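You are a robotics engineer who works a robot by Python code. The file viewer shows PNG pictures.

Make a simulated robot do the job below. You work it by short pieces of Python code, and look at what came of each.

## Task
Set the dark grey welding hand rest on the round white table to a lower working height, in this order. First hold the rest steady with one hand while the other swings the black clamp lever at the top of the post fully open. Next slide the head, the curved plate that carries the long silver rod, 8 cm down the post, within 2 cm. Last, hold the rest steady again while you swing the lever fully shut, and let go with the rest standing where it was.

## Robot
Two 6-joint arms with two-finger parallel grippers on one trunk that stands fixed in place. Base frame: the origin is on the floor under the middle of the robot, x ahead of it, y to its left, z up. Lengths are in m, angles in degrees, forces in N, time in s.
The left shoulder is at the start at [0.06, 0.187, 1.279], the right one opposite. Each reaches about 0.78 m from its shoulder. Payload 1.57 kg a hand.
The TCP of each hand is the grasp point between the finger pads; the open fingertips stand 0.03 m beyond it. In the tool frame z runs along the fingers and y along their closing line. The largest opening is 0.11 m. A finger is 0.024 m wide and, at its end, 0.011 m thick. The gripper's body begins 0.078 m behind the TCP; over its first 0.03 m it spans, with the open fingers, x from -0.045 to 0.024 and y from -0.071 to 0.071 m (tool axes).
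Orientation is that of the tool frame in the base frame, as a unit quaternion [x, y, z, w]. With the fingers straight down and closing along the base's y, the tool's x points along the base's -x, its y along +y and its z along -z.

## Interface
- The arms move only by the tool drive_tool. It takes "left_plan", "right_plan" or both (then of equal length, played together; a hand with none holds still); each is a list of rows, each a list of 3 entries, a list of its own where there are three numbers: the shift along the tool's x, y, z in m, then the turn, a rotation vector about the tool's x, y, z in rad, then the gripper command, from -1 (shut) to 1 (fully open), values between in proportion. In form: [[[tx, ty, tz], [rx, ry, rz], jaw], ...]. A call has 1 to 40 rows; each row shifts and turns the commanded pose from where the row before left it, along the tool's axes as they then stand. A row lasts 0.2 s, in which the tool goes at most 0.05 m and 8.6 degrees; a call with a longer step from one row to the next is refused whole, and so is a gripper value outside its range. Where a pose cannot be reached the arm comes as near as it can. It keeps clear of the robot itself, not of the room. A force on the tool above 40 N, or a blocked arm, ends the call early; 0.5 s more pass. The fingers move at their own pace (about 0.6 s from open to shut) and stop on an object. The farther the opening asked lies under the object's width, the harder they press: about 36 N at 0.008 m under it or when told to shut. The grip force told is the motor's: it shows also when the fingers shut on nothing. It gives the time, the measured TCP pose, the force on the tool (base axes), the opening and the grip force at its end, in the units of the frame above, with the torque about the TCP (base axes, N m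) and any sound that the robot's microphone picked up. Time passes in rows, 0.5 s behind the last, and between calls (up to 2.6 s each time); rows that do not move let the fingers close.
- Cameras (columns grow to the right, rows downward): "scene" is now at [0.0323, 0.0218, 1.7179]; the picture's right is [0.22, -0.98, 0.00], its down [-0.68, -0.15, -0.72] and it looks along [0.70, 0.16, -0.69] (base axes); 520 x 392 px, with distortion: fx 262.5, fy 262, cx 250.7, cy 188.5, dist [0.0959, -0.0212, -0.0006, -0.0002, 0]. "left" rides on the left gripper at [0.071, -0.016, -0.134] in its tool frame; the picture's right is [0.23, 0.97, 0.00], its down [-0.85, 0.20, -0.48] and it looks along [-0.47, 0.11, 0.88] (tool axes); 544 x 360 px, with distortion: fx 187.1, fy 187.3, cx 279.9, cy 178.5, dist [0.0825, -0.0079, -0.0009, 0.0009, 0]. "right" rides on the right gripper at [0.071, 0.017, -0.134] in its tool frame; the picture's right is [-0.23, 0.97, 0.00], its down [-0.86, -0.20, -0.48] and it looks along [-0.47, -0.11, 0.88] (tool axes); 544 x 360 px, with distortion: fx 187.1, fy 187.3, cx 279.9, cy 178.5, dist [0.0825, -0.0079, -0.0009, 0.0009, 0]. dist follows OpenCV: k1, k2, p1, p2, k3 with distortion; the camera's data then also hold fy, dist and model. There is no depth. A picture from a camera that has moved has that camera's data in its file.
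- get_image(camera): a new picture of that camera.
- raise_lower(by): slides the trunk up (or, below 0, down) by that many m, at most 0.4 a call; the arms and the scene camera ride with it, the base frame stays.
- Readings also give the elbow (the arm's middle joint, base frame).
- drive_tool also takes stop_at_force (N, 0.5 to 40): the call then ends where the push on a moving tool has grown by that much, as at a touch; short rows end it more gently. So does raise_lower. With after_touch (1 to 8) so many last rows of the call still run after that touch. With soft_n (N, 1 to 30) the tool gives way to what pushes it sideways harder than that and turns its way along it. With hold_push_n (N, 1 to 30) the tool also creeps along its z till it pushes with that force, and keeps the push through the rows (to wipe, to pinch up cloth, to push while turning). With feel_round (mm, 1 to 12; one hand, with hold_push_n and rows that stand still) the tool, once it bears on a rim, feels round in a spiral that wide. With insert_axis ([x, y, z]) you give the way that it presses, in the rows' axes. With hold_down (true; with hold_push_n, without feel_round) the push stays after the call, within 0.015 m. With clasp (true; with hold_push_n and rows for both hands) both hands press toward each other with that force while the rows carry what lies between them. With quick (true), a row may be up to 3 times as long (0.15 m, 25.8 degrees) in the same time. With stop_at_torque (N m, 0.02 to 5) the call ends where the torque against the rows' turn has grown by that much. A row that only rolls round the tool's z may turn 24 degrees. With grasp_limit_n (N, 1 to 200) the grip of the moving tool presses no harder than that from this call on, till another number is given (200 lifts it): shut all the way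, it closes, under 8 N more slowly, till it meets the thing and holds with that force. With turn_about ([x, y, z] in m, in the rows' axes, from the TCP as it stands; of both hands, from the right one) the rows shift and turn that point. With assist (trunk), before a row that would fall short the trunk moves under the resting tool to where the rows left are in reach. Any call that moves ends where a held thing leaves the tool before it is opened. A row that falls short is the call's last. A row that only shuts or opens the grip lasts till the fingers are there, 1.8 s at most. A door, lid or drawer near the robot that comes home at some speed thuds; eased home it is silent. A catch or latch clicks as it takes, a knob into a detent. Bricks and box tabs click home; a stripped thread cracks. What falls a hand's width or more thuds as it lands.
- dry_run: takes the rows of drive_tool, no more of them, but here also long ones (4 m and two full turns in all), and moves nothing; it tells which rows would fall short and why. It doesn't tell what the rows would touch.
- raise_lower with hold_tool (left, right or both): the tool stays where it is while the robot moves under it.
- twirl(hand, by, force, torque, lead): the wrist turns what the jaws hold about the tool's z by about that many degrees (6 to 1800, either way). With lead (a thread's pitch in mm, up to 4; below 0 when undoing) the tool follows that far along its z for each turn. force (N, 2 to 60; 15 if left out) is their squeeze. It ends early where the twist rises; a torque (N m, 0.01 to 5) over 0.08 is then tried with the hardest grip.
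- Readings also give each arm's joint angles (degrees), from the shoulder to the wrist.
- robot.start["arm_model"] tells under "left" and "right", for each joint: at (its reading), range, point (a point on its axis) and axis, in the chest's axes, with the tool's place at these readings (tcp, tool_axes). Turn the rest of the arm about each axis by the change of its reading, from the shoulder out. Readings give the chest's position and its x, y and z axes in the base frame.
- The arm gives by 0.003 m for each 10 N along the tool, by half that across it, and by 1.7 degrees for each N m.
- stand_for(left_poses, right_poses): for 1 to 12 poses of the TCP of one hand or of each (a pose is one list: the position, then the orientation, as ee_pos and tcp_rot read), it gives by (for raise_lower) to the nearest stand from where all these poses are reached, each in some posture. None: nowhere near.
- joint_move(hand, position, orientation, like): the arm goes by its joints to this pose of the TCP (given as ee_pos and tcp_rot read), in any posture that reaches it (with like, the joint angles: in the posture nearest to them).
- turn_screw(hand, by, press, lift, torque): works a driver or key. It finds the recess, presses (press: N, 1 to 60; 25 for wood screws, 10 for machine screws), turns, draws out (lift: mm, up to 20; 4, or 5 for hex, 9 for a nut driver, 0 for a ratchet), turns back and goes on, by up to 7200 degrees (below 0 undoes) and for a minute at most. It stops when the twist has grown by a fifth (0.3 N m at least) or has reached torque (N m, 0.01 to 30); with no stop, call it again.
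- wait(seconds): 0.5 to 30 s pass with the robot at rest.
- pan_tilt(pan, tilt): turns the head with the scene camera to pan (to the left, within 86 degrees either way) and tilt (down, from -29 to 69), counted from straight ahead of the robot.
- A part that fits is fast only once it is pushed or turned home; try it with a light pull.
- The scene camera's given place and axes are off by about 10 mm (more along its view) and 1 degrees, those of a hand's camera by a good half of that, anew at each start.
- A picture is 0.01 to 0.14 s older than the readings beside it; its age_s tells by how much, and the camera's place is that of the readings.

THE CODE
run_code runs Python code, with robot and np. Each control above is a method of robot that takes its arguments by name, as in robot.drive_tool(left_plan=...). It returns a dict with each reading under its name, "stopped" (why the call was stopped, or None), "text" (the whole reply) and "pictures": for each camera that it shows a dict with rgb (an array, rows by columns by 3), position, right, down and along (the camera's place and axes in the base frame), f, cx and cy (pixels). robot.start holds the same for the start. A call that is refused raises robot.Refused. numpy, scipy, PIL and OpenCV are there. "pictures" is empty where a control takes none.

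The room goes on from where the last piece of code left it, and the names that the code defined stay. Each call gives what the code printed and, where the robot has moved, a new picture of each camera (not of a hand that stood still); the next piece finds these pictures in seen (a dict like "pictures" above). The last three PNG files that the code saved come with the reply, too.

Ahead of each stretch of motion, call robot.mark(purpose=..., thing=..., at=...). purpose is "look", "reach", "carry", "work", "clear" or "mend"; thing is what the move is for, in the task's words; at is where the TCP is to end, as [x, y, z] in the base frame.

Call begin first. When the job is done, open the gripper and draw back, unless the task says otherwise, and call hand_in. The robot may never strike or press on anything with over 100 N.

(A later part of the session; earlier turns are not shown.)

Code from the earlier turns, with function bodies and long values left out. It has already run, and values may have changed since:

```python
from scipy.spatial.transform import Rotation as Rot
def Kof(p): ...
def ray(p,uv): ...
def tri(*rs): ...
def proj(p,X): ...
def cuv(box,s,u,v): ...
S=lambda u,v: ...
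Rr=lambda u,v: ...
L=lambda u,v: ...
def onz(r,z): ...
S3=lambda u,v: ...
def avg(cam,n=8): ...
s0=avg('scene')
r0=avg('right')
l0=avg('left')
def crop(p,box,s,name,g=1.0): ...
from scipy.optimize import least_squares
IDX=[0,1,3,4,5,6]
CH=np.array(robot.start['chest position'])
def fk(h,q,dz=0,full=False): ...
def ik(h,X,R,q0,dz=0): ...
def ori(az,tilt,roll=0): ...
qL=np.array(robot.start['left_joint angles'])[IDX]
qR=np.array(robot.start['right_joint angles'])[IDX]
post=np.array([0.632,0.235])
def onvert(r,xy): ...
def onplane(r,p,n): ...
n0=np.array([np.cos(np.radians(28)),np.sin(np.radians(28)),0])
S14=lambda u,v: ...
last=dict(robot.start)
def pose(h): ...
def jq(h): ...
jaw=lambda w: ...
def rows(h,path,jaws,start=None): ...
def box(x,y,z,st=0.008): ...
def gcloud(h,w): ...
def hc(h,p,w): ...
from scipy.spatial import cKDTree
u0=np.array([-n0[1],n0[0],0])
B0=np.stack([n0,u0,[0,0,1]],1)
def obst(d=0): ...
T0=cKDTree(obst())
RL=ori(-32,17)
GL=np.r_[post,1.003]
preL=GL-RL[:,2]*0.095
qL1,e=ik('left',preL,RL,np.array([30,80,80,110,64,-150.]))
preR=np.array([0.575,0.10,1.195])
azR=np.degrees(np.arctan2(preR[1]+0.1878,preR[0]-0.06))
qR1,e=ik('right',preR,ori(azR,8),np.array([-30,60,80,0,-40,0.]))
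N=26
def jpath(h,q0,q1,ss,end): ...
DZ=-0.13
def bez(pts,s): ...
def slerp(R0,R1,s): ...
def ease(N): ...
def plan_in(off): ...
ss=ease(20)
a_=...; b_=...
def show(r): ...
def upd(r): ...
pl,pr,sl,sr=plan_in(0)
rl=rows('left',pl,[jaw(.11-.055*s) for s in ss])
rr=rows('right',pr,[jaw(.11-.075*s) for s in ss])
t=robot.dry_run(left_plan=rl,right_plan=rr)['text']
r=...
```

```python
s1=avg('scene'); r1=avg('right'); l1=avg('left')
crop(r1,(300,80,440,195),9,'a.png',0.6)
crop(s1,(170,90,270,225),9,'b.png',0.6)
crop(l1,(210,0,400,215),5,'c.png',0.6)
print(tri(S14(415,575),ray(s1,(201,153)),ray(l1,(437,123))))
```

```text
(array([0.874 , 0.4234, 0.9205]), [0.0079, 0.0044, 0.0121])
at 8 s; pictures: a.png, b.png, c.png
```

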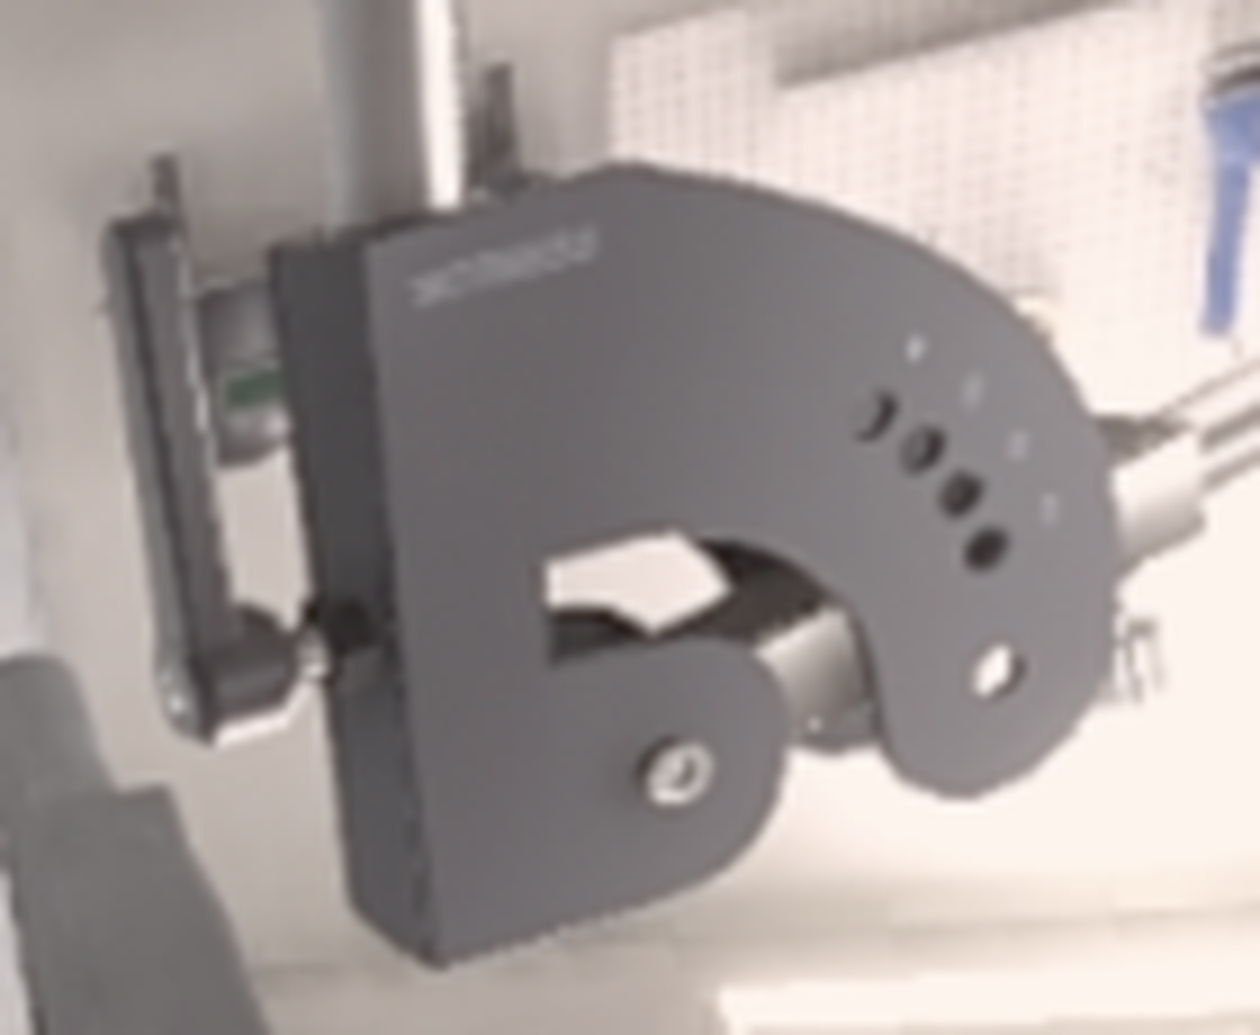

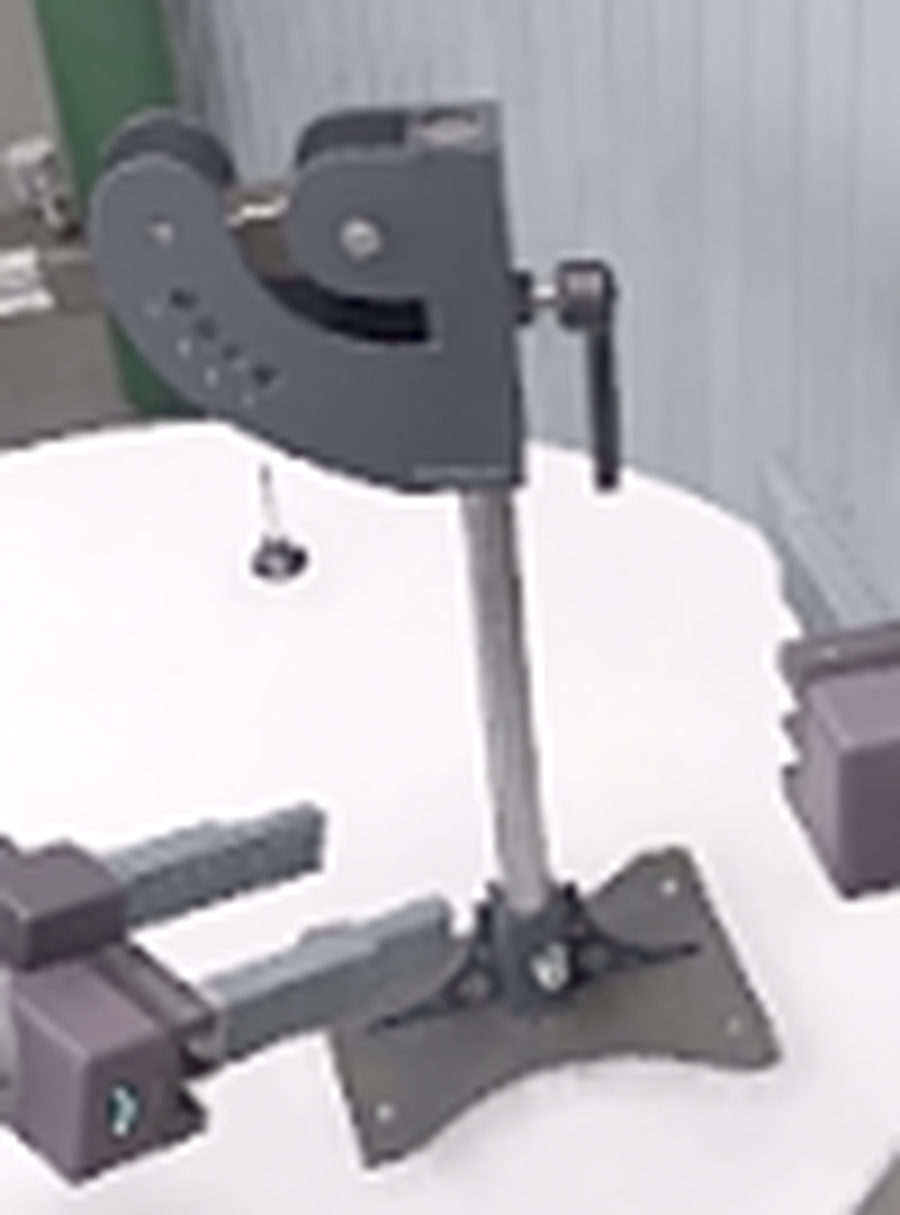

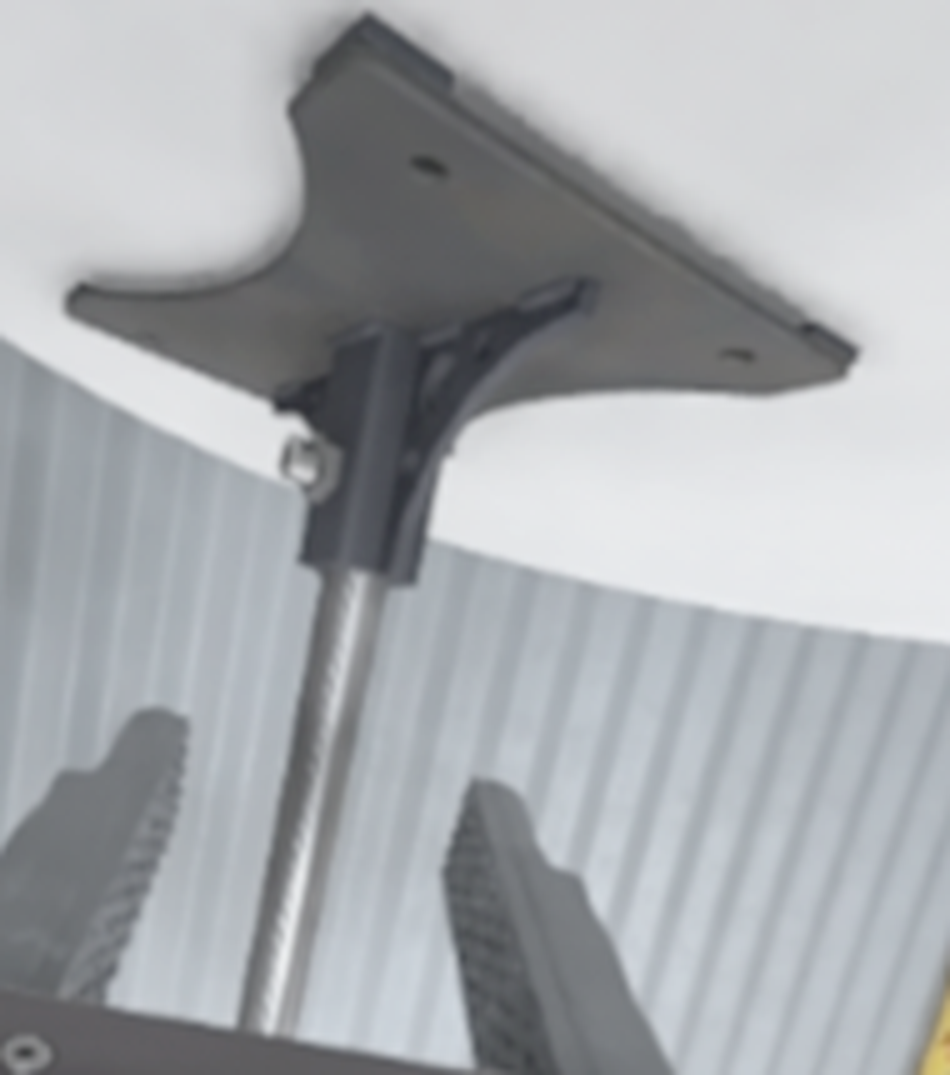

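```python
views={'r1':(r1,'right',(300,80),9),'s1':(s1,'scene',(170,90),9),'l1':(l1,'left',(210,0),5),'s0':(s0,'scene',(175,135),14),'r0':(r0,'right',(410,165),9),
       's7':(s0,'scene',(150,120),7),'r5':(r0,'right',(340,100),5),'l5':(l0,'left',(190,100),5)}
par0=dict(x=.635,y=.237,th=.49,a=.013,b=.013,zb=1.16,zt=1.265,s=.01,z1=1.2,z2=1.22,uh=.085,zh=1.24,up=.03,pn=.004,ue=.045,un=.022,zl=1.215,ut=.04,nt=0,ztip=1.15,hn=.04,hu=.065,zp=.925)
def mp(m,k):
    return dict(nb=(-m['a'],-m['b'],m['zb']),fb=(m['a'],-m['b'],m['zb']),nt=(-m['a'],-m['b'],m['zt']),ft=(m['a'],-m['b'],m['zt']),s1=(-m['a'],m['s'],m['z1']),s2=(-m['a'],m['s'],m['z2']),
      hole=(-m['a'],m['uh'],m['zh']),piv=(-m['a']-m['pn'],m['up'],m['zh']),hub=(0,-m['ue'],m['zl']),neck=(0,-m['un'],m['zl']),tip=(m['nt'],-m['ut'],m['ztip']),
      NL=(-m['hn'],m['hu'],m['zp']),NR=(-m['hn'],-m['hu'],m['zp']),FL=(m['hn'],m['hu'],m['zp']),FR=(m['hn'],-m['hu'],m['zp']))[k]
def W(m,p): return Rot.from_euler('z',m['th']).apply(np.array(p,float))+[m['x'],m['y'],0]
obs={'nb':dict(r1=(368,245),s1=(522,484),s0=(783,612),r0=(145,268)),'fb':dict(r1=(268,248)),
'nt':dict(r1=(440,968),s1=(498,150),s0=(757,222),r0=(588,608)),'ft':dict(r1=(350,905),s1=(496,101),s0=(752,128),r0=(605,710)),
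's1':dict(r1=(546,560),s1=(431,341),s0=(657,441),r0=(458,362)),'s2':dict(r1=(552,665),s1=(428,298),s0=(655,393),r0=(515,402)),
'hole':dict(r1=(1000,670),s1=(161,229),s0=(296,305),r0=(1150,335)),'piv':dict(r1=(680,772),s1=(359,238),s0=(565,325),r0=(732,432)),
'hub':dict(r1=(175,695),s1=(610,294),s0=(910,368)),'neck':dict(r1=(310,650),s1=(545,296),s0=(818,376)),'tip':dict(r1=(143,222),s1=(606,486),s0=(898,608)),
'NL':dict(s7=(467,820),r5=(268,161),l5=(283,313),s1=(385,1111),l1=(428,165)),'NR':dict(s7=(713,751),l5=(125,361),s1=(735,1024),l1=(148,340)),
'FL':dict(s7=(434,705),r5=(331,250),l5=(321,402),l1=(738,354)),'FR':dict(s7=(665,645),l5=(171,443),s1=(670,887))}
postobs=[('l1',(352,585)),('l1',(268,1030)),('r1',(392,10)),('r1',(397,200)),('s1',(488,500)),('s1',(525,900))]
def corr(p,c):
    R=np.stack([p['right'],p['down'],p['along']],1); R2=R@Rot.from_rotvec(c[3:]).as_matrix()
    q=dict(p); q['position']=p['position']+R@c[:3]; q['right'],q['down'],q['along']=R2.T; return q
PL1=pose('left'); PR1=pose('right')
keys=list(par0); cams=['scene','left','right']
def unpack(v): return dict(zip(keys,v)),{c:v[len(keys)+6*i:len(keys)+6*i+6] for i,c in enumerate(cams)}
def res(v):
    m,C=unpack(v); out=[]
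    V={k:corr(p,C[c]) for k,(p,c,_,_) in views.items()}
    for k,d in obs.items():
        for vn,uv in d.items(): out+=list((proj(V[vn],W(m,mp(m,k)))[0]-cuv(*views[vn][2:],*uv))/0.6)
    for vn,uv in postobs:
        o,d=ray(V[vn],cuv(*views[vn][2:],*uv)); nn=np.cross(d,[0,0,1]); nn/=np.linalg.norm(nn); out.append((np.array([m['x'],m['y'],0])-o)@nn/0.001)
    for c in cams:
        k=1 if c=='scene' else .55
        out+=list(C[c][:3]/(np.array([.006,.006,.01])*k))+list(C[c][3:]/(0.012*k))
    return np.array(out)
sol=least_squares(res,np.r_[list(par0.values()),np.zeros(18)],x_scale=0.01)
m,C=unpack(sol.x); print({k:round(float(v),4) for k,v in m.items()},np.degrees(m['th'])); print(C, np.sqrt(np.mean(sol.fun**2)))
print(np.sqrt(np.diag(np.linalg.inv(sol.jac.T@sol.jac)))[:8])
for nm,p in (('raw',l1),('cor',corr(l1,C['left']))):
    X,R=PL1
    for uv in [(185,718),(475,780)]:
        print(nm,R.T@(onplane(ray(p,cuv((210,0),5,*uv)),X+R[:,2]*.03,R[:,2])-X))
print('collar top',onvert(ray(corr(l1,C['left']),cuv((210,0),5,355,572)),np.array([m['x'],m['y']])))
crop(r1,(205,135,355,255),8,'a.png',0.6)
```

```text
{'x': 0.6376, 'y': 0.2288, 'th': 0.473, 'a': 0.0102, 'b': 0.011, 'zb': 1.1662, 'zt': 1.2776, 's': 0.0144, 'z1': 1.2184, 'z2': 1.2331, 'uh': 0.0822, 'zh': 1.258, 'up': 0.0304, 'pn': 0.0044, 'ue': 0.0412, 'un': 0.0198, 'zl': 1.2256, 'ut': 0.0364, 'nt': -0.0051, 'ztip': 1.1565, 'hn': 0.0409, 'hu': 0.0652, 'zp': 0.9289} 27.10353655357817
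{'scene': array([ 0.004 , -0.0049,  0.0103, -0.0005,  0.003 ,  0.0085]), 'left': array([ 0.0059,  0.0103, -0.0041, -0.0079, -0.0171,  0.0141]), 'right': array([-0.0083, -0.0004, -0.0089, -0.018 ,  0.0049,  0.0071])} 2.0814424174976707
[0.0012 0.0025 0.0056 0.0005 0.0006 0.0014 0.0014 0.0007]
raw [ 0.0121 -0.0336  0.03  ]
raw [0.0127 0.0211 0.03  ]
cor [ 0.0019 -0.0295  0.03  ]
cor [0.0015 0.0281 0.03  ]
collar top [0.6376 0.2287 0.981 ]
at 8 s; pictures: a.png
```

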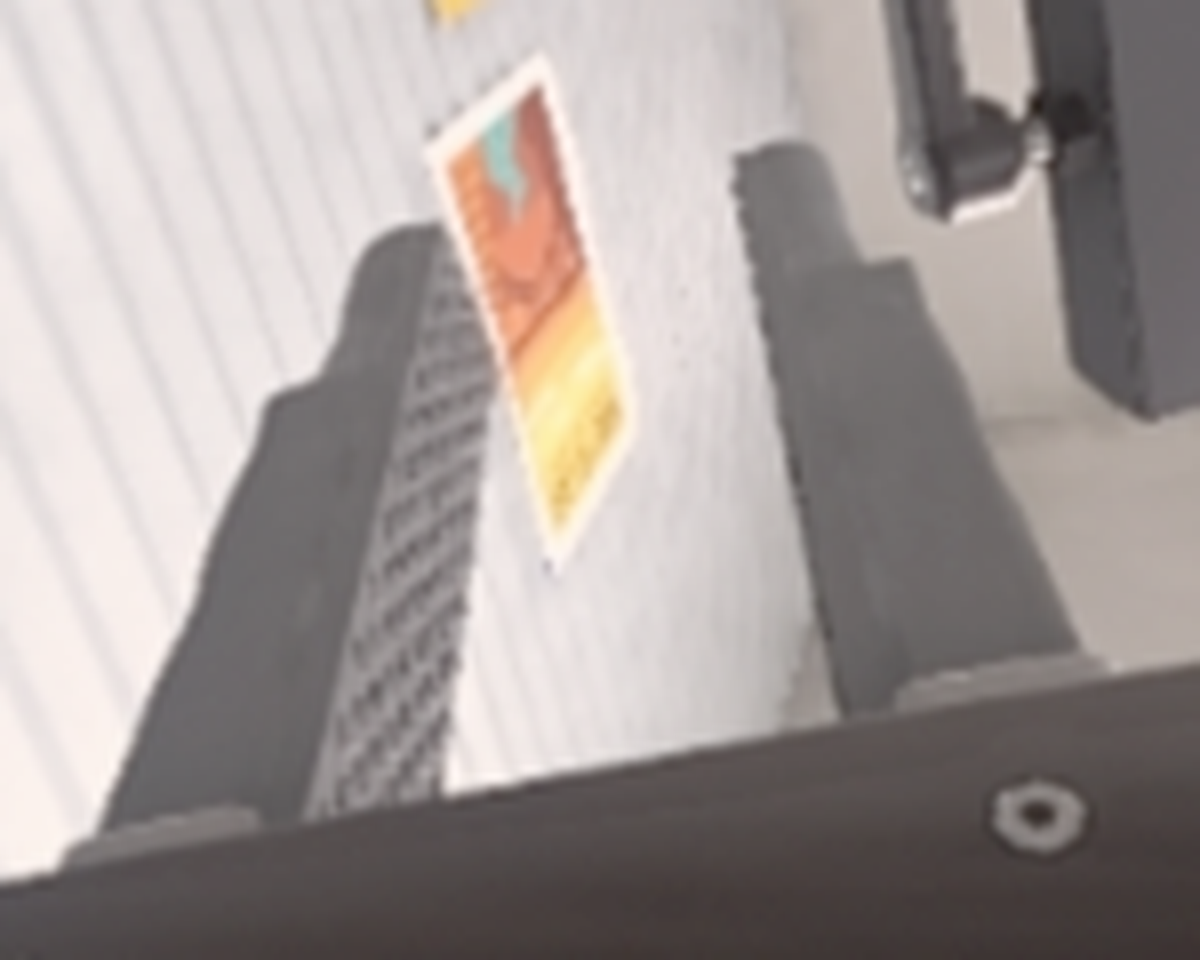

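```python
V={k:corr(p,C[c]) for k,(p,c,_,_) in views.items()}
for k,d in obs.items():
    print(k,{vn:(proj(V[vn],W(m,mp(m,k)))[0]-cuv(*views[vn][2:],*uv)).round(1).tolist() for vn,uv in d.items()})
crop(r0,(130,130,430,290),5,'a.png',0.6); crop(l0,(130,120,430,280),5,'b.png',0.6)
crop(s1,(140,130,330,250),8,'c.png',0.7)
for p,(X,R) in ((r1,PR1),(l1,PL1)): print(R.T@(p['position']-X),R.T@p['along'])
```

```text
nb {'r1': [-3.0, 0.4], 's1': [0.8, -0.2], 's0': [0.5, -0.3], 'r0': [-0.4, 1.2]}
fb {'r1': [3.6, -0.9]}
nt {'r1': [-3.5, -2.5], 's1': [0.5, -1.1], 's0': [0.1, -1.7], 'r0': [-0.3, 3.0]}
ft {'r1': [2.2, -1.1], 's1': [-0.9, 0.6], 's0': [-1.0, 1.0], 'r0': [1.9, -1.4]}
s1 {'r1': [-0.0, 0.8], 's1': [0.1, 0.3], 's0': [0.1, 0.4], 'r0': [-0.5, -0.3]}
s2 {'r1': [-0.1, -0.6], 's1': [-0.2, 0.0], 's0': [-0.2, -0.1], 'r0': [0.5, 0.4]}
hole {'r1': [2.3, 3.8], 's1': [1.1, 2.1], 's0': [0.9, 3.0], 'r0': [-2.2, -4.0]}
piv {'r1': [-0.2, 2.2], 's1': [0.4, -0.6], 's0': [0.3, -0.3], 'r0': [1.3, 0.3]}
hub {'r1': [-0.6, -1.8], 's1': [-0.1, -1.6], 's0': [-0.6, -1.3]}
neck {'r1': [-0.8, -0.3], 's1': [-0.8, -0.8], 's0': [-1.0, -0.8]}
tip {'r1': [-0.0, 0.0], 's1': [0.0, 0.1], 's0': [-0.1, -0.1]}
NL {'s7': [-0.7, -0.7], 'r5': [1.2, -0.1], 'l5': [0.7, 1.1], 's1': [-0.5, -0.6], 'l1': [2.1, 0.9]}
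NR {'s7': [-1.0, 1.6], 'l5': [0.6, -0.7], 's1': [-0.9, 1.4], 'l1': [-2.3, -2.8]}
FL {'s7': [0.6, -1.3], 'r5': [-0.4, 1.1], 'l5': [0.2, 1.2], 'l1': [-1.1, 0.9]}
FR {'s7': [0.5, 0.6], 'l5': [-0.0, 0.2], 's1': [0.5, 0.5]}
[ 0.0712  0.0166 -0.1329] [-0.4666 -0.1107  0.8775]
[ 0.071  -0.0161 -0.1349] [-0.4656  0.1073  0.8785]
at 8 s; pictures: a.png, b.png, c.png
```

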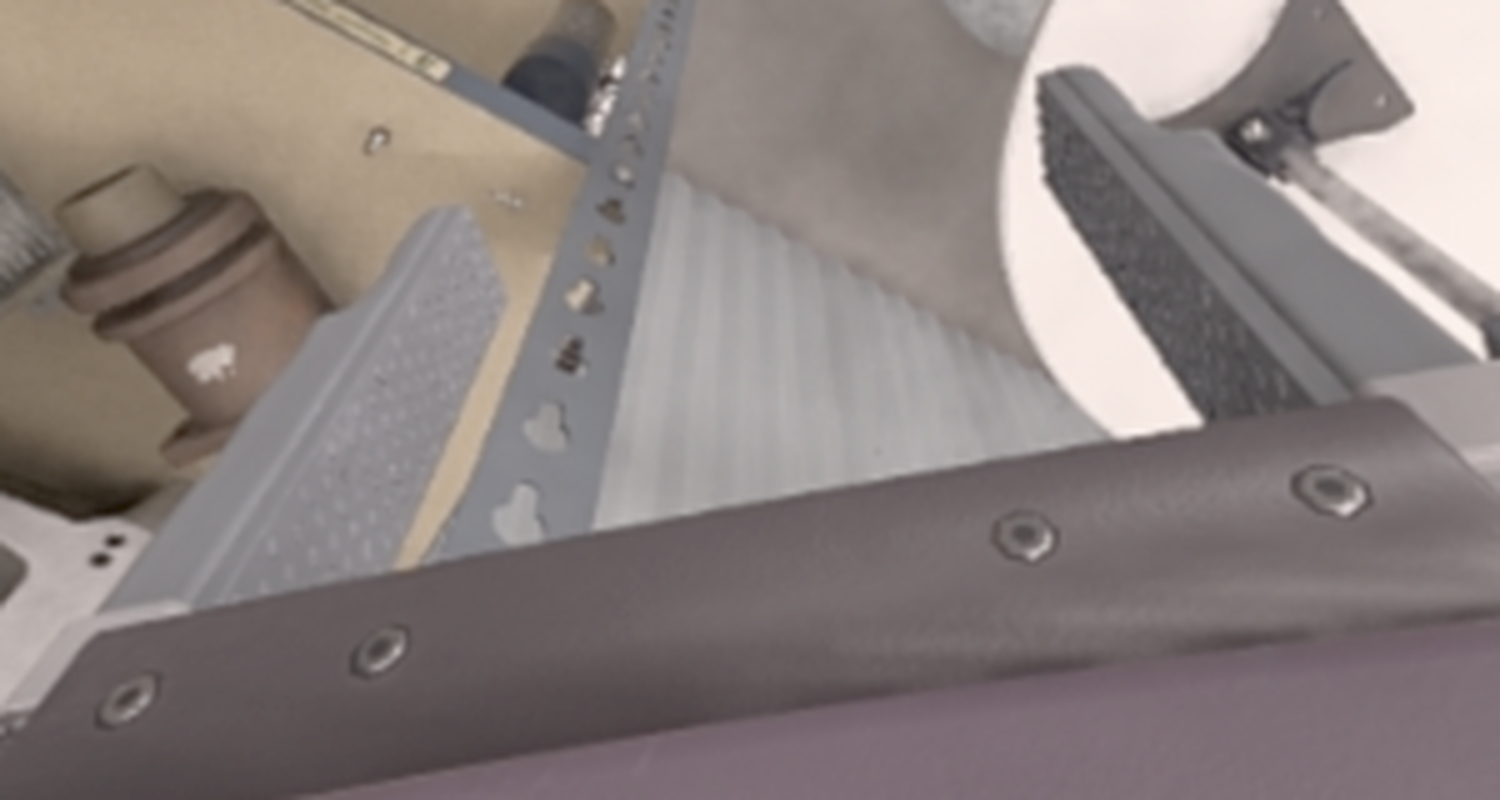

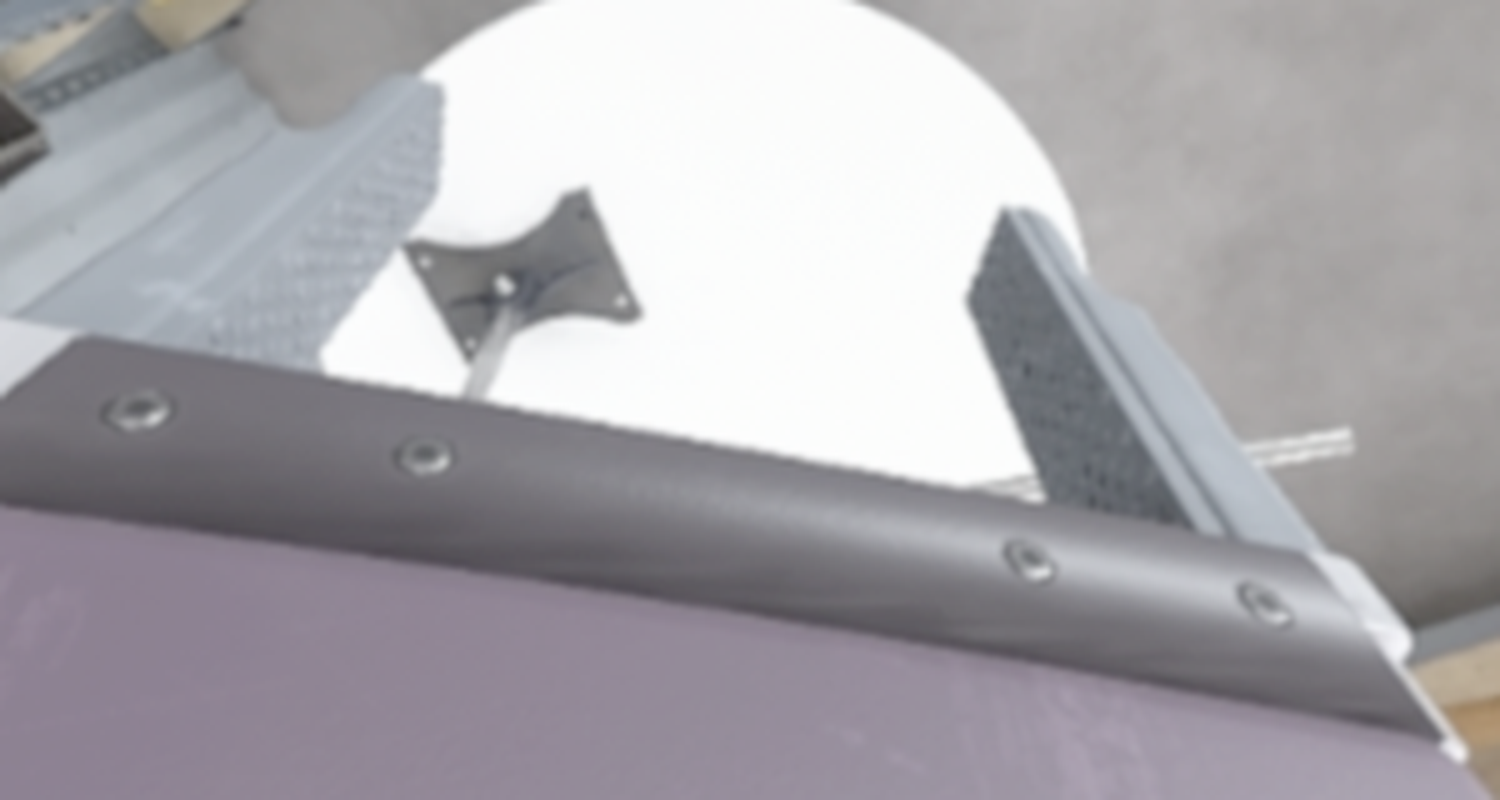

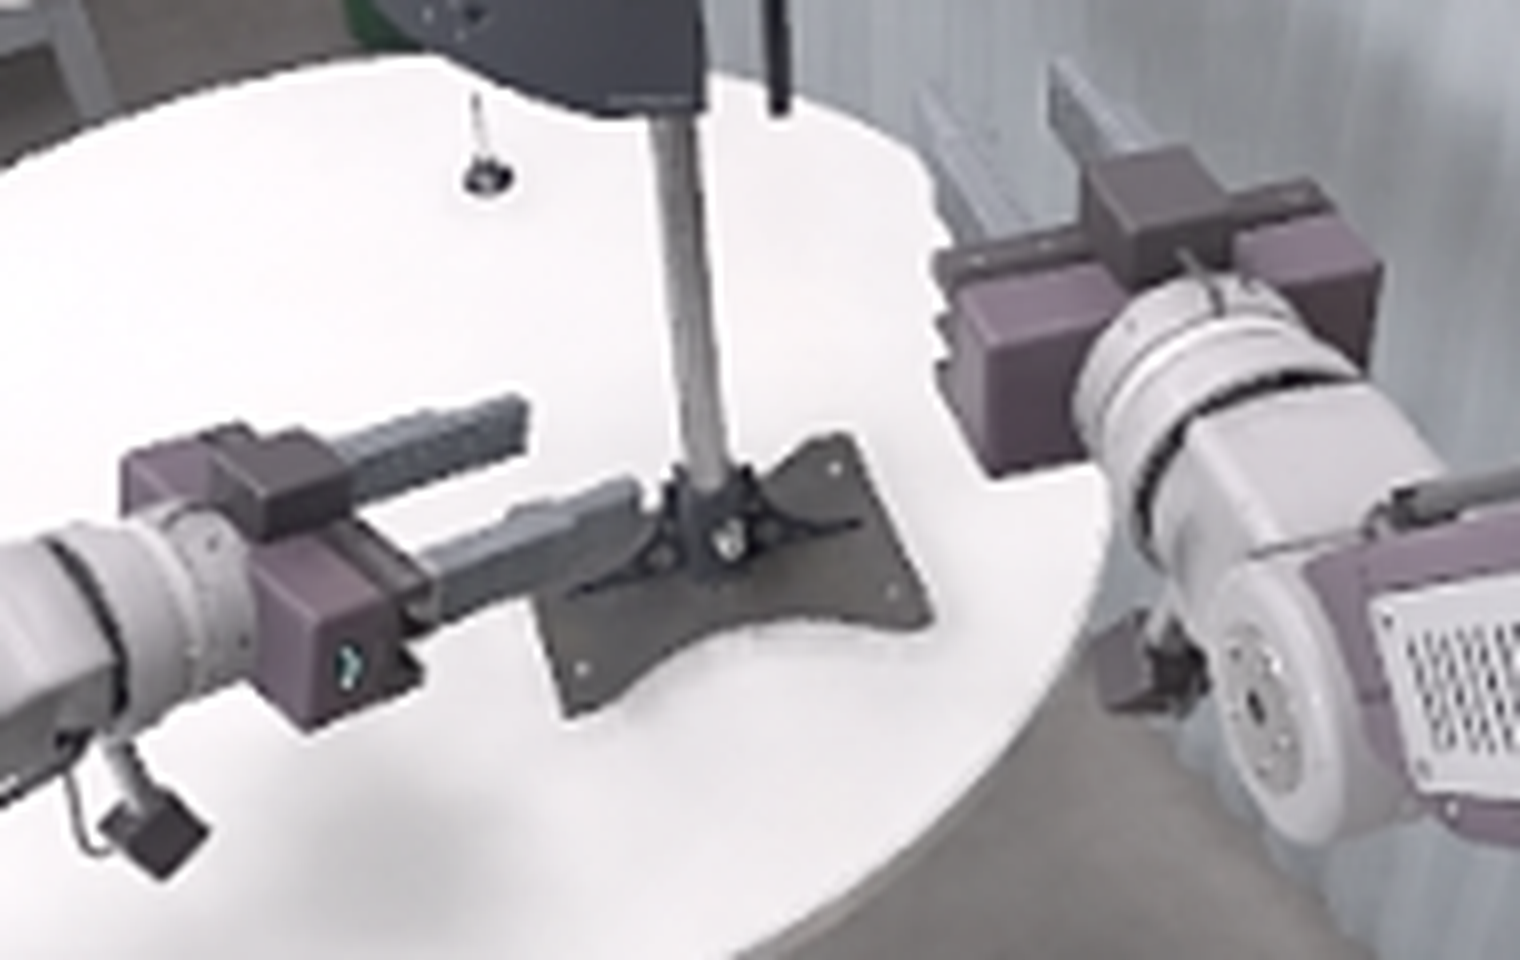

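```python
par0.update(m); par0.update(zpv=1.25,nh=-.012,xs=.022,zs=-.086,y1=.022,y2=.042,xf=.009)
mp_old=mp
def mp(m,k):
    if k=='piv': return (-m['a']-m['pn'],m['up'],m['zpv'])
    if k=='hole': return (m['nh'],m['uh'],m['zh'])
    return mp_old(m,k)
PL0=(np.array(robot.start['left_ee_pos']),Rot.from_quat(robot.start['left_tcp_rot']).as_matrix()); PR0=(np.array(robot.start['right_ee_pos']),Rot.from_quat(robot.start['right_tcp_rot']).as_matrix())
def toolcam(p,PP,pos):
    X,R=PP; q=dict(p); q['position']=np.array(pos)
    for k in ('right','down','along'): q[k]=R.T@p[k]
    return q
TC={'left':toolcam(l1,PL1,[.071,-.0163,-.134]),'right':toolcam(r1,PR1,[.071,.0166,-.134])}
def gobs(m):
    a=lambda u,v:cuv((130,130),5,u,v); b=lambda u,v:cuv((130,120),5,u,v); c=lambda u,v:cuv((205,135),8,u,v); d=lambda u,v:cuv((210,0),5,u,v)
    sc=[(m['xs'],y,m['zs']) for y in (-m['y2'],-m['y1'],m['y1'],m['y2'])]; f=m['xf']
    ft=[(f,-.055,.03),(-f,-.055,.03),(f,.055,.03),(-f,.055,.03)]
    return {'right':(sc+ft+[(f,.0173,.03)],[a(128,700),a(380,650),a(1025,536),a(1332,490),a(465,205),a(508,298),a(1037,78),a(1045,178),c(733,158)]),
            'left':(sc+ft+[(f,-.0275,.03),(f,.0275,.03),(-f,.0275,.03)],[b(140,411),b(425,456),b(1030,560),b(1266,604),b(442,86),b(440,192),b(1003,208),b(967,300),d(187,718),d(473,780),d(441,872)])}
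keys=list(par0)
def res2(v):
    m,C=unpack(v); out=list(res(v))
    for h,(X,uv) in gobs(m).items(): out+=list(((proj(corr(TC[h],C[h]),np.array(X))-np.array(uv))/0.8).ravel())
    out.append((m['xs']-.023)/.002)
    sc=corr(s1,C['scene']); e=lambda u,v:cuv((140,130),8,u,v)
    for (X,R),p,uv in [(PL1,(-m['xf'],.0275,.03),e(528,405)),(PL1,(m['xf'],.0275,.03),e(527,443)),(PR1,(-m['xf'],-.0173,.03),e(1052,65)),(PR1,(m['xf'],-.0173,.03),e(1050,115))]:
        out+=list((proj(sc,X+R@np.array(p))[0]-uv)/0.8)
    return np.array(out)
sol=least_squares(res2,np.r_[list(par0.values()),np.zeros(18)],x_scale=0.01,loss='soft_l1')
m,C=unpack(sol.x); print({k:round(float(v),4) for k,v in m.items()},np.degrees(m['th'])); print(C, np.sqrt(np.mean(sol.fun**2)))
print(sol.fun.round(1))
print('collar top',onvert(ray(corr(l1,C['left']),cuv((210,0),5,355,572)),np.array([m['x'],m['y']])))
print('post in left tool',PL1[1].T@(np.array([m['x'],m['y'],1.005])-PL1[0]))
```

```text
{'x': 0.6314, 'y': 0.233, 'th': 0.5264, 'a': 0.0114, 'b': 0.011, 'zb': 1.1608, 'zt': 1.2701, 's': 0.0133, 'z1': 1.2129, 'z2': 1.2263, 'uh': 0.0819, 'zh': 1.2493, 'up': 0.0299, 'pn': -0.0027, 'ue': 0.0412, 'un': 0.0205, 'zl': 1.2179, 'ut': 0.036, 'nt': -0.0087, 'ztip': 1.1513, 'hn': 0.0396, 'hu': 0.0665, 'zp': 0.9224, 'zpv': 1.2473, 'nh': 0.0086, 'xs': 0.023, 'zs': -0.0852, 'y1': 0.0248, 'y2': 0.0453, 'xf': 0.0107} 30.162275107345568
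{'scene': array([ 0.0012, -0.0006,  0.015 , -0.0049, -0.0003,  0.0078]), 'left': array([ 0.0068,  0.0031, -0.009 , -0.0077, -0.0067,  0.0073]), 'right': array([-0.0004, -0.0054, -0.004 , -0.0038,  0.0004,  0.0126])} 1.3866518013676783
[-4.2  0.4  1.3 -0.7  1.  -0.6 -0.3  2.9  7.2 -2.1 -3.3 -1.   0.7 -1.3
  0.3 -2.2 -0.2  4.4  6.2 -0.4 -2.6  0.9 -2.4  1.6  6.3 -1.7  2.5  4.
  0.7  0.3  1.   0.7 -1.1 -0.3  2.4  0.9  0.4  0.6  0.6  0.5 -0.4 -0.
  0.1 -0.1  0.2 -0.1  0.2  1.1  0.2  0.5  0.7 -0.3  0.6 -0.1  0.4 -0.1
 -0.   0.5 -1.1 -3.2 -0.8 -3.  -1.5 -2.5 -1.1 -0.5 -1.4 -1.3 -1.6 -1.2
 -0.   0.   0.   0.1 -0.1 -0.1 -0.7 -0.4 -0.1  0.4  0.   0.8 -0.4 -0.1
  0.3  0.2 -0.7  0.7  0.1  0.3 -0.5  0.5 -1.2 -1.5 -0.1 -0.3 -0.4 -0.
  0.1 -0.4 -0.   0.4  0.5  0.3 -0.2  0.1  0.3  0.1  0.2  1.4  0.1 -1.1
  0.1  0.2  0.2 -0.1  1.5 -0.4 -0.   0.7  2.1  1.  -1.6 -1.2 -1.   1.1
 -0.1 -1.6 -0.7 -0.6  0.1  1.9  0.3  1.   0.2  0.6 -0.1 -0.4 -0.3 -0.8
  0.5  0.4 -0.2 -0.3 -0.7 -0.7 -0.1  0.4 -0.8 -0.1 -0.2 -0.3  0.  -0.2
  0.   0.2  0.1  0.3  1.1  0.4  0.1 -0.1  0.  -0.2  0.1 -0.4  1.6  0.5
 -0.7 -0.2  0.1  0.3  0.   0.9  0.4  0.1  1.7 -0.6  0.5 -0.5  2. ]
collar top [0.6316 0.2332 0.9729]
post in left tool [-0.0001 -0.0003  0.0947]
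at 8 s; pictures: none, as the robot has not moved
```

```python
par0.update(m); par0.update(thb=.52,th=.23,nh=-.012,pn=.003); keys=list(par0)
mp2=mp
def mp(m,k):
    p=mp2(m,k)
    if k in('NL','NR','FL','FR'): return Rot.from_euler('z',m['thb']-m['th']).apply(p)
    return p
sol=least_squares(res2,np.r_[list(par0.values()),np.zeros(18)],x_scale=0.01,loss='soft_l1')
m,C=unpack(sol.x); print({k:round(float(v),4) for k,v in m.items()},np.degrees(m['th'])); print(C, np.sqrt(np.mean(sol.fun**2)))
print(sol.fun.round(1))
print('collar top',onvert(ray(corr(l1,C['left']),cuv((210,0),5,355,572)),np.array([m['x'],m['y']])))
print('post in left tool',PL1[1].T@(np.array([m['x'],m['y'],1.005])-PL1[0]))
print('rod tip',tri(ray(corr(s1,C['scene']),(24,147)),ray(corr(l0,C['left']),cuv((190,100),5,1052,541))))
```

```text
{'x': 0.6328, 'y': 0.2329, 'th': 0.2591, 'a': 0.0138, 'b': 0.0128, 'zb': 1.1612, 'zt': 1.2694, 's': 0.0101, 'z1': 1.2113, 'z2': 1.2257, 'uh': 0.0806, 'zh': 1.2493, 'up': 0.0261, 'pn': 0.0043, 'ue': 0.0426, 'un': 0.0213, 'zl': 1.2174, 'ut': 0.0374, 'nt': -0.0015, 'ztip': 1.1515, 'hn': 0.0397, 'hu': 0.0665, 'zp': 0.922, 'zpv': 1.2473, 'nh': -0.0151, 'xs': 0.0229, 'zs': -0.0848, 'y1': 0.0249, 'y2': 0.0454, 'xf': 0.0107, 'thb': 0.5354} 14.843430816273665
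{'scene': array([ 0.0004,  0.0016,  0.0168, -0.0029,  0.0012,  0.0121]), 'left': array([ 0.0068,  0.0029, -0.0088, -0.0091, -0.0062,  0.0075]), 'right': array([-0.0002, -0.0057, -0.0035, -0.0056, -0.0007,  0.013 ])} 0.5888901296424955
[-0.1  0.2  0.4  0.1  0.4  0.6  0.3 -0.   0.2 -0.1  0.3 -0.2 -0.4 -0.2
 -0.5 -0.7  0.1  0.5  0.1  0.   0.4  0.1  0.3  1.  -0.4  0.1  0.9  1.2
  0.3  0.   0.7  0.4 -1.5 -0.2  1.  -0.8 -0.1 -0.3  0.2 -0.2  0.   0.7
  0.1 -0.1  0.  -0.4  0.2  1.1  0.1  0.2  0.6 -0.3  0.3 -0.5  0.4 -0.2
 -0.1  0.1  0.2 -0.3  0.6 -0.3 -0.   0.6 -0.7  0.3 -0.8 -0.3 -0.9  0.
 -0.   0.  -0.  -0.1 -0.   0.1 -0.2 -0.3 -0.   0.3 -0.5  0.7 -0.  -0.2
 -0.1  0.2 -0.4  0.1 -0.2  0.6 -0.4 -0.3  0.1 -1.3 -0.2 -0.2  0.1 -0.3
 -0.1 -0.5  0.4 -0.   0.3 -0.2 -0.1  0.4 -0.  -0.5 -0.3  0.9  0.8 -0.4
 -0.2  0.2  0.1  0.3  1.7 -0.2  0.1  1.   2.1  0.9 -1.6 -1.4 -0.9  1.1
 -0.1 -1.7 -0.6 -0.9 -0.1  2.   0.1  0.9  0.   0.5 -0.1 -0.4 -0.2 -0.9
  0.5  0.3 -0.3 -0.4 -0.4 -0.9  0.2  0.2 -0.7 -0.2 -0.1 -0.2  0.  -0.1
 -0.1  0.1 -0.1  0.2  0.9  0.4 -0.1 -0.1  0.  -0.2  0.2 -0.4  1.5  0.5
 -0.8 -0.1  0.1  0.2 -0.   0.6  0.4 -0.2  1.7 -0.9 -0.2 -0.8  1.4]
collar top [0.6327 0.2327 0.9729]
post in left tool [-0.0005  0.0004  0.0959]
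rod tip (array([0.4962, 0.7265, 1.1568]), [0.0005, 0.0005])
at 8 s; pictures: none, as the robot has not moved
```

```python
th=m['th']; nv=np.array([np.cos(th),np.sin(th),0]); uv_=np.array([-np.sin(th),np.cos(th),0]); Z=np.array([0,0,1.]); O=np.array([m['x'],m['y'],0]); B0=np.stack([nv,uv_,Z],1)
def obst(d=0):
    return np.vstack([box((-.008,.008),(-.008,.008),(.92,1.27),.004),box((-.014,.014),(-.013,.06),(1.161-d,1.27-d),.002),box((-.014,.014),(.06,.11),(1.19-d,1.27-d)),box((-.008,.008),(.1,.2),(1.2-d,1.24-d)),box((-.06,.06),(-.08,.08),(.915,.925))])@B0.T+O
T0=cKDTree(obst()); T1=cKDTree(obst(.08))
def lever_pose(phi,d=0,az=63,tilt=3,rad=.054,back=.021):
    hub=O-uv_*m['ut']+Z*(m['zl']-d); p=np.radians(phi); h=-Z*np.cos(p)+nv*np.sin(p)
    z=ori(az,tilt)[:,2]; y=np.cross(z,h); y/=np.linalg.norm(y)
    return hub+h*rad-z*back,np.stack([np.cross(y,z),y,z],1)
DZ=last['chest position'][2]-CH[2]
GL=np.array([m['x'],m['y'],1.008]); RL=ori(-32,17)
TL=cKDTree(hc('left',(GL,RL),.017))
for d,T in ((0,T0),(.08,T1)):
  for sg in (1,-1):
    q=np.array([-22,60,55,-65,-40,50.])
    for phi in range(0,181,30):
        p=lever_pose(sg*phi,d); q,e=ik('right',*p,q,DZ); c=hc('right',p,.012)
        print(d,sg*phi,q.round(),round(e,2),round(T.query(c)[0].min(),4),round(TL.query(c)[0].min(),3))
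```

```text
0 0 [-18.  56.  66. -65. -51.  51.] 0.0 0.0039 0.094
0 30 [-18.  63.  50. -72. -48.  38.] 0.0 0.0028 0.089
0 60 [-18.  70.  30. -84. -46.  25.] 0.0 0.0193 0.107
0 90 [-18.  75.  14. -95. -45.   2.] 0.4 0.0332 0.122
0 120 [-18.  72.  14. -98. -45. -31.] 0.22 0.0189 0.168
0 150 [ -17.   75.    2. -106.  -49.  -46.] 0.66 0.003 0.184
0 180 [ -17.   73.    2. -108.  -54.  -67.] 2.4 0.0046 0.17
0 0 [-18.  56.  66. -65. -51.  51.] 0.0 0.0039 0.094
0 -30 [-18.  49.  78. -61. -53.  67.] 0.0 0.0171 0.104
0 -60 [-18.  44.  84. -61. -54.  94.] 0.0 0.0305 0.11
0 -90 [-18.  40.  86. -63. -52. 134.] 0.0 0.0349 0.129
0 -120 [-19.  38.  85. -61. -51. 172.] 1.06 0.03 0.143
0 -150 [-26.  36.  92. -31. -46. 172.] 6.75 0.0178 0.153
0 -180 [-35.  36.  78.  -0. -18. 172.] 10.4 0.0046 0.17
0.08 0 [-18.  66.  65. -59. -55.  41.] 0.1 0.0039 0.05
0.08 30 [-18.  72.  50. -66. -51.  27.] 0.0 0.0028 0.058
0.08 60 [-18.  77.  33. -75. -47.  11.] 0.0 0.0193 0.059
0.08 90 [-18.  80.  21. -84. -46. -15.] 0.0 0.0332 0.09
0.08 120 [-18.  71.  33. -80. -46. -57.] 0.0 0.0189 0.114
0.08 150 [-18.  61.  50. -74. -48. -93.] 0.0 0.003 0.114
0.08 180 [ -18.   53.   65.  -68.  -50. -125.] 0.0 0.0046 0.103
0.08 0 [-18.  66.  65. -59. -55.  41.] 0.1 0.0039 0.05
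0.08 -30 [-19.  58.  77. -57. -55.  59.] 0.95 0.0171 0.048
0.08 -60 [-19.  52.  85. -56. -55.  85.] 1.2 0.0305 0.054
0.08 -90 [-19.  47.  88. -56. -55. 123.] 0.89 0.0349 0.059
0.08 -120 [-18.  46.  85. -58. -55. 166.] 0.19 0.03 0.086
0.08 -150 [-24.  45.  92. -36. -55. 172.] 5.16 0.0178 0.098
0.08 -180 [-33.  43.  88.  -8. -38. 172.] 10.18 0.0046 0.103
at 8 s; pictures: none, as the robot has not moved
```

```python
def line(p0,p1,ss,via=()): return [(bez([p0[0],*via,p1[0]],s),slerp(p0[1],p1[1],s)) for s in ss]
g=lever_pose(0,az=60,back=.022); pre=(g[0]-g[1][:,2]*.028,g[1])
ss=ease(9)
pl=line(pose('left'),(GL,RL),ss); pr=line(pose('right'),pre,ss)
print([round(T0.query(hc('right',p,.03))[0].min(),3) for p in pr])
rl=rows('left',pl,[jaw(.055-.015*s) for s in ss]); rr=rows('right',pr,jaw(.024))
t=robot.dry_run(left_plan=rl,right_plan=rr)['text']; print(t)
if 'every row' in t:
    robot.mark(purpose='reach',thing='post of the welding hand rest (left hand) and its clamp lever (right hand)',at=GL.tolist())
    r=upd(robot.drive_tool(left_plan=rl,right_plan=rr)); show(r)
    s2=avg('scene',5); r2=avg('right',5); l2=avg('left',5)
    crop(r2,(220,100,400,250),7,'a.png',0.6); crop(l2,(200,60,380,230),6,'b.png',0.6); crop(s2,(160,90,310,240),7,'c.png',0.7)
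```

```text
[np.float64(0.081), np.float64(0.075), np.float64(0.067), np.float64(0.059), np.float64(0.051), np.float64(0.043), np.float64(0.036), np.float64(0.031), np.float64(0.027)]
every row is in reach
stopped: None
clock: 9.9
left_ee_pos: [0.631, 0.2322, 1.0097]
left_tcp_rot: [0.221, 0.773, -0.165, 0.571]
left_ft_force: [-0.8, -0.7, -0.1]
left_moment: [0.03, 0.0, -0.05]
left_opening: 0.0411
left_grip_force: 0.0
left_joint angles: [24.3, 55.7, 0.0, 94.4, 111.4, 59.0, -150.9]
left_elbow: [0.2923, 0.2938, 1.2853]
right_ee_pos: [0.6171, 0.1547, 1.1652]
right_tcp_rot: [-0.363, 0.628, 0.344, 0.596]
right_ft_force: [-0.5, -0.9, -0.1]
right_moment: [0.01, -0.02, -0.01]
right_opening: 0.0238
right_grip_force: 0.0
right_joint angles: [-16.7, 48.8, 0.0, 80.2, -58.7, -53.3, 41.6]
right_elbow: [0.2873, -0.1185, 1.3137]
left joints allow a turn about the tool's z of: [20.0, -320.0]
right joints allow a turn about the tool's z of: [130.0, -210.0]
trunk travel left (down, up): [-0.677, 0.313]
chest position: [0.0027, 0.0003, 1.149]
chest axes: [[1.0, 0.0, -0.002], [0.0, 1.0, -0.001], [0.002, 0.001, 1.0]]
head pan, tilt: [12.7, 43.8]
at 10 s; pictures: scene, right, left, a.png, b.png, c.png
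```

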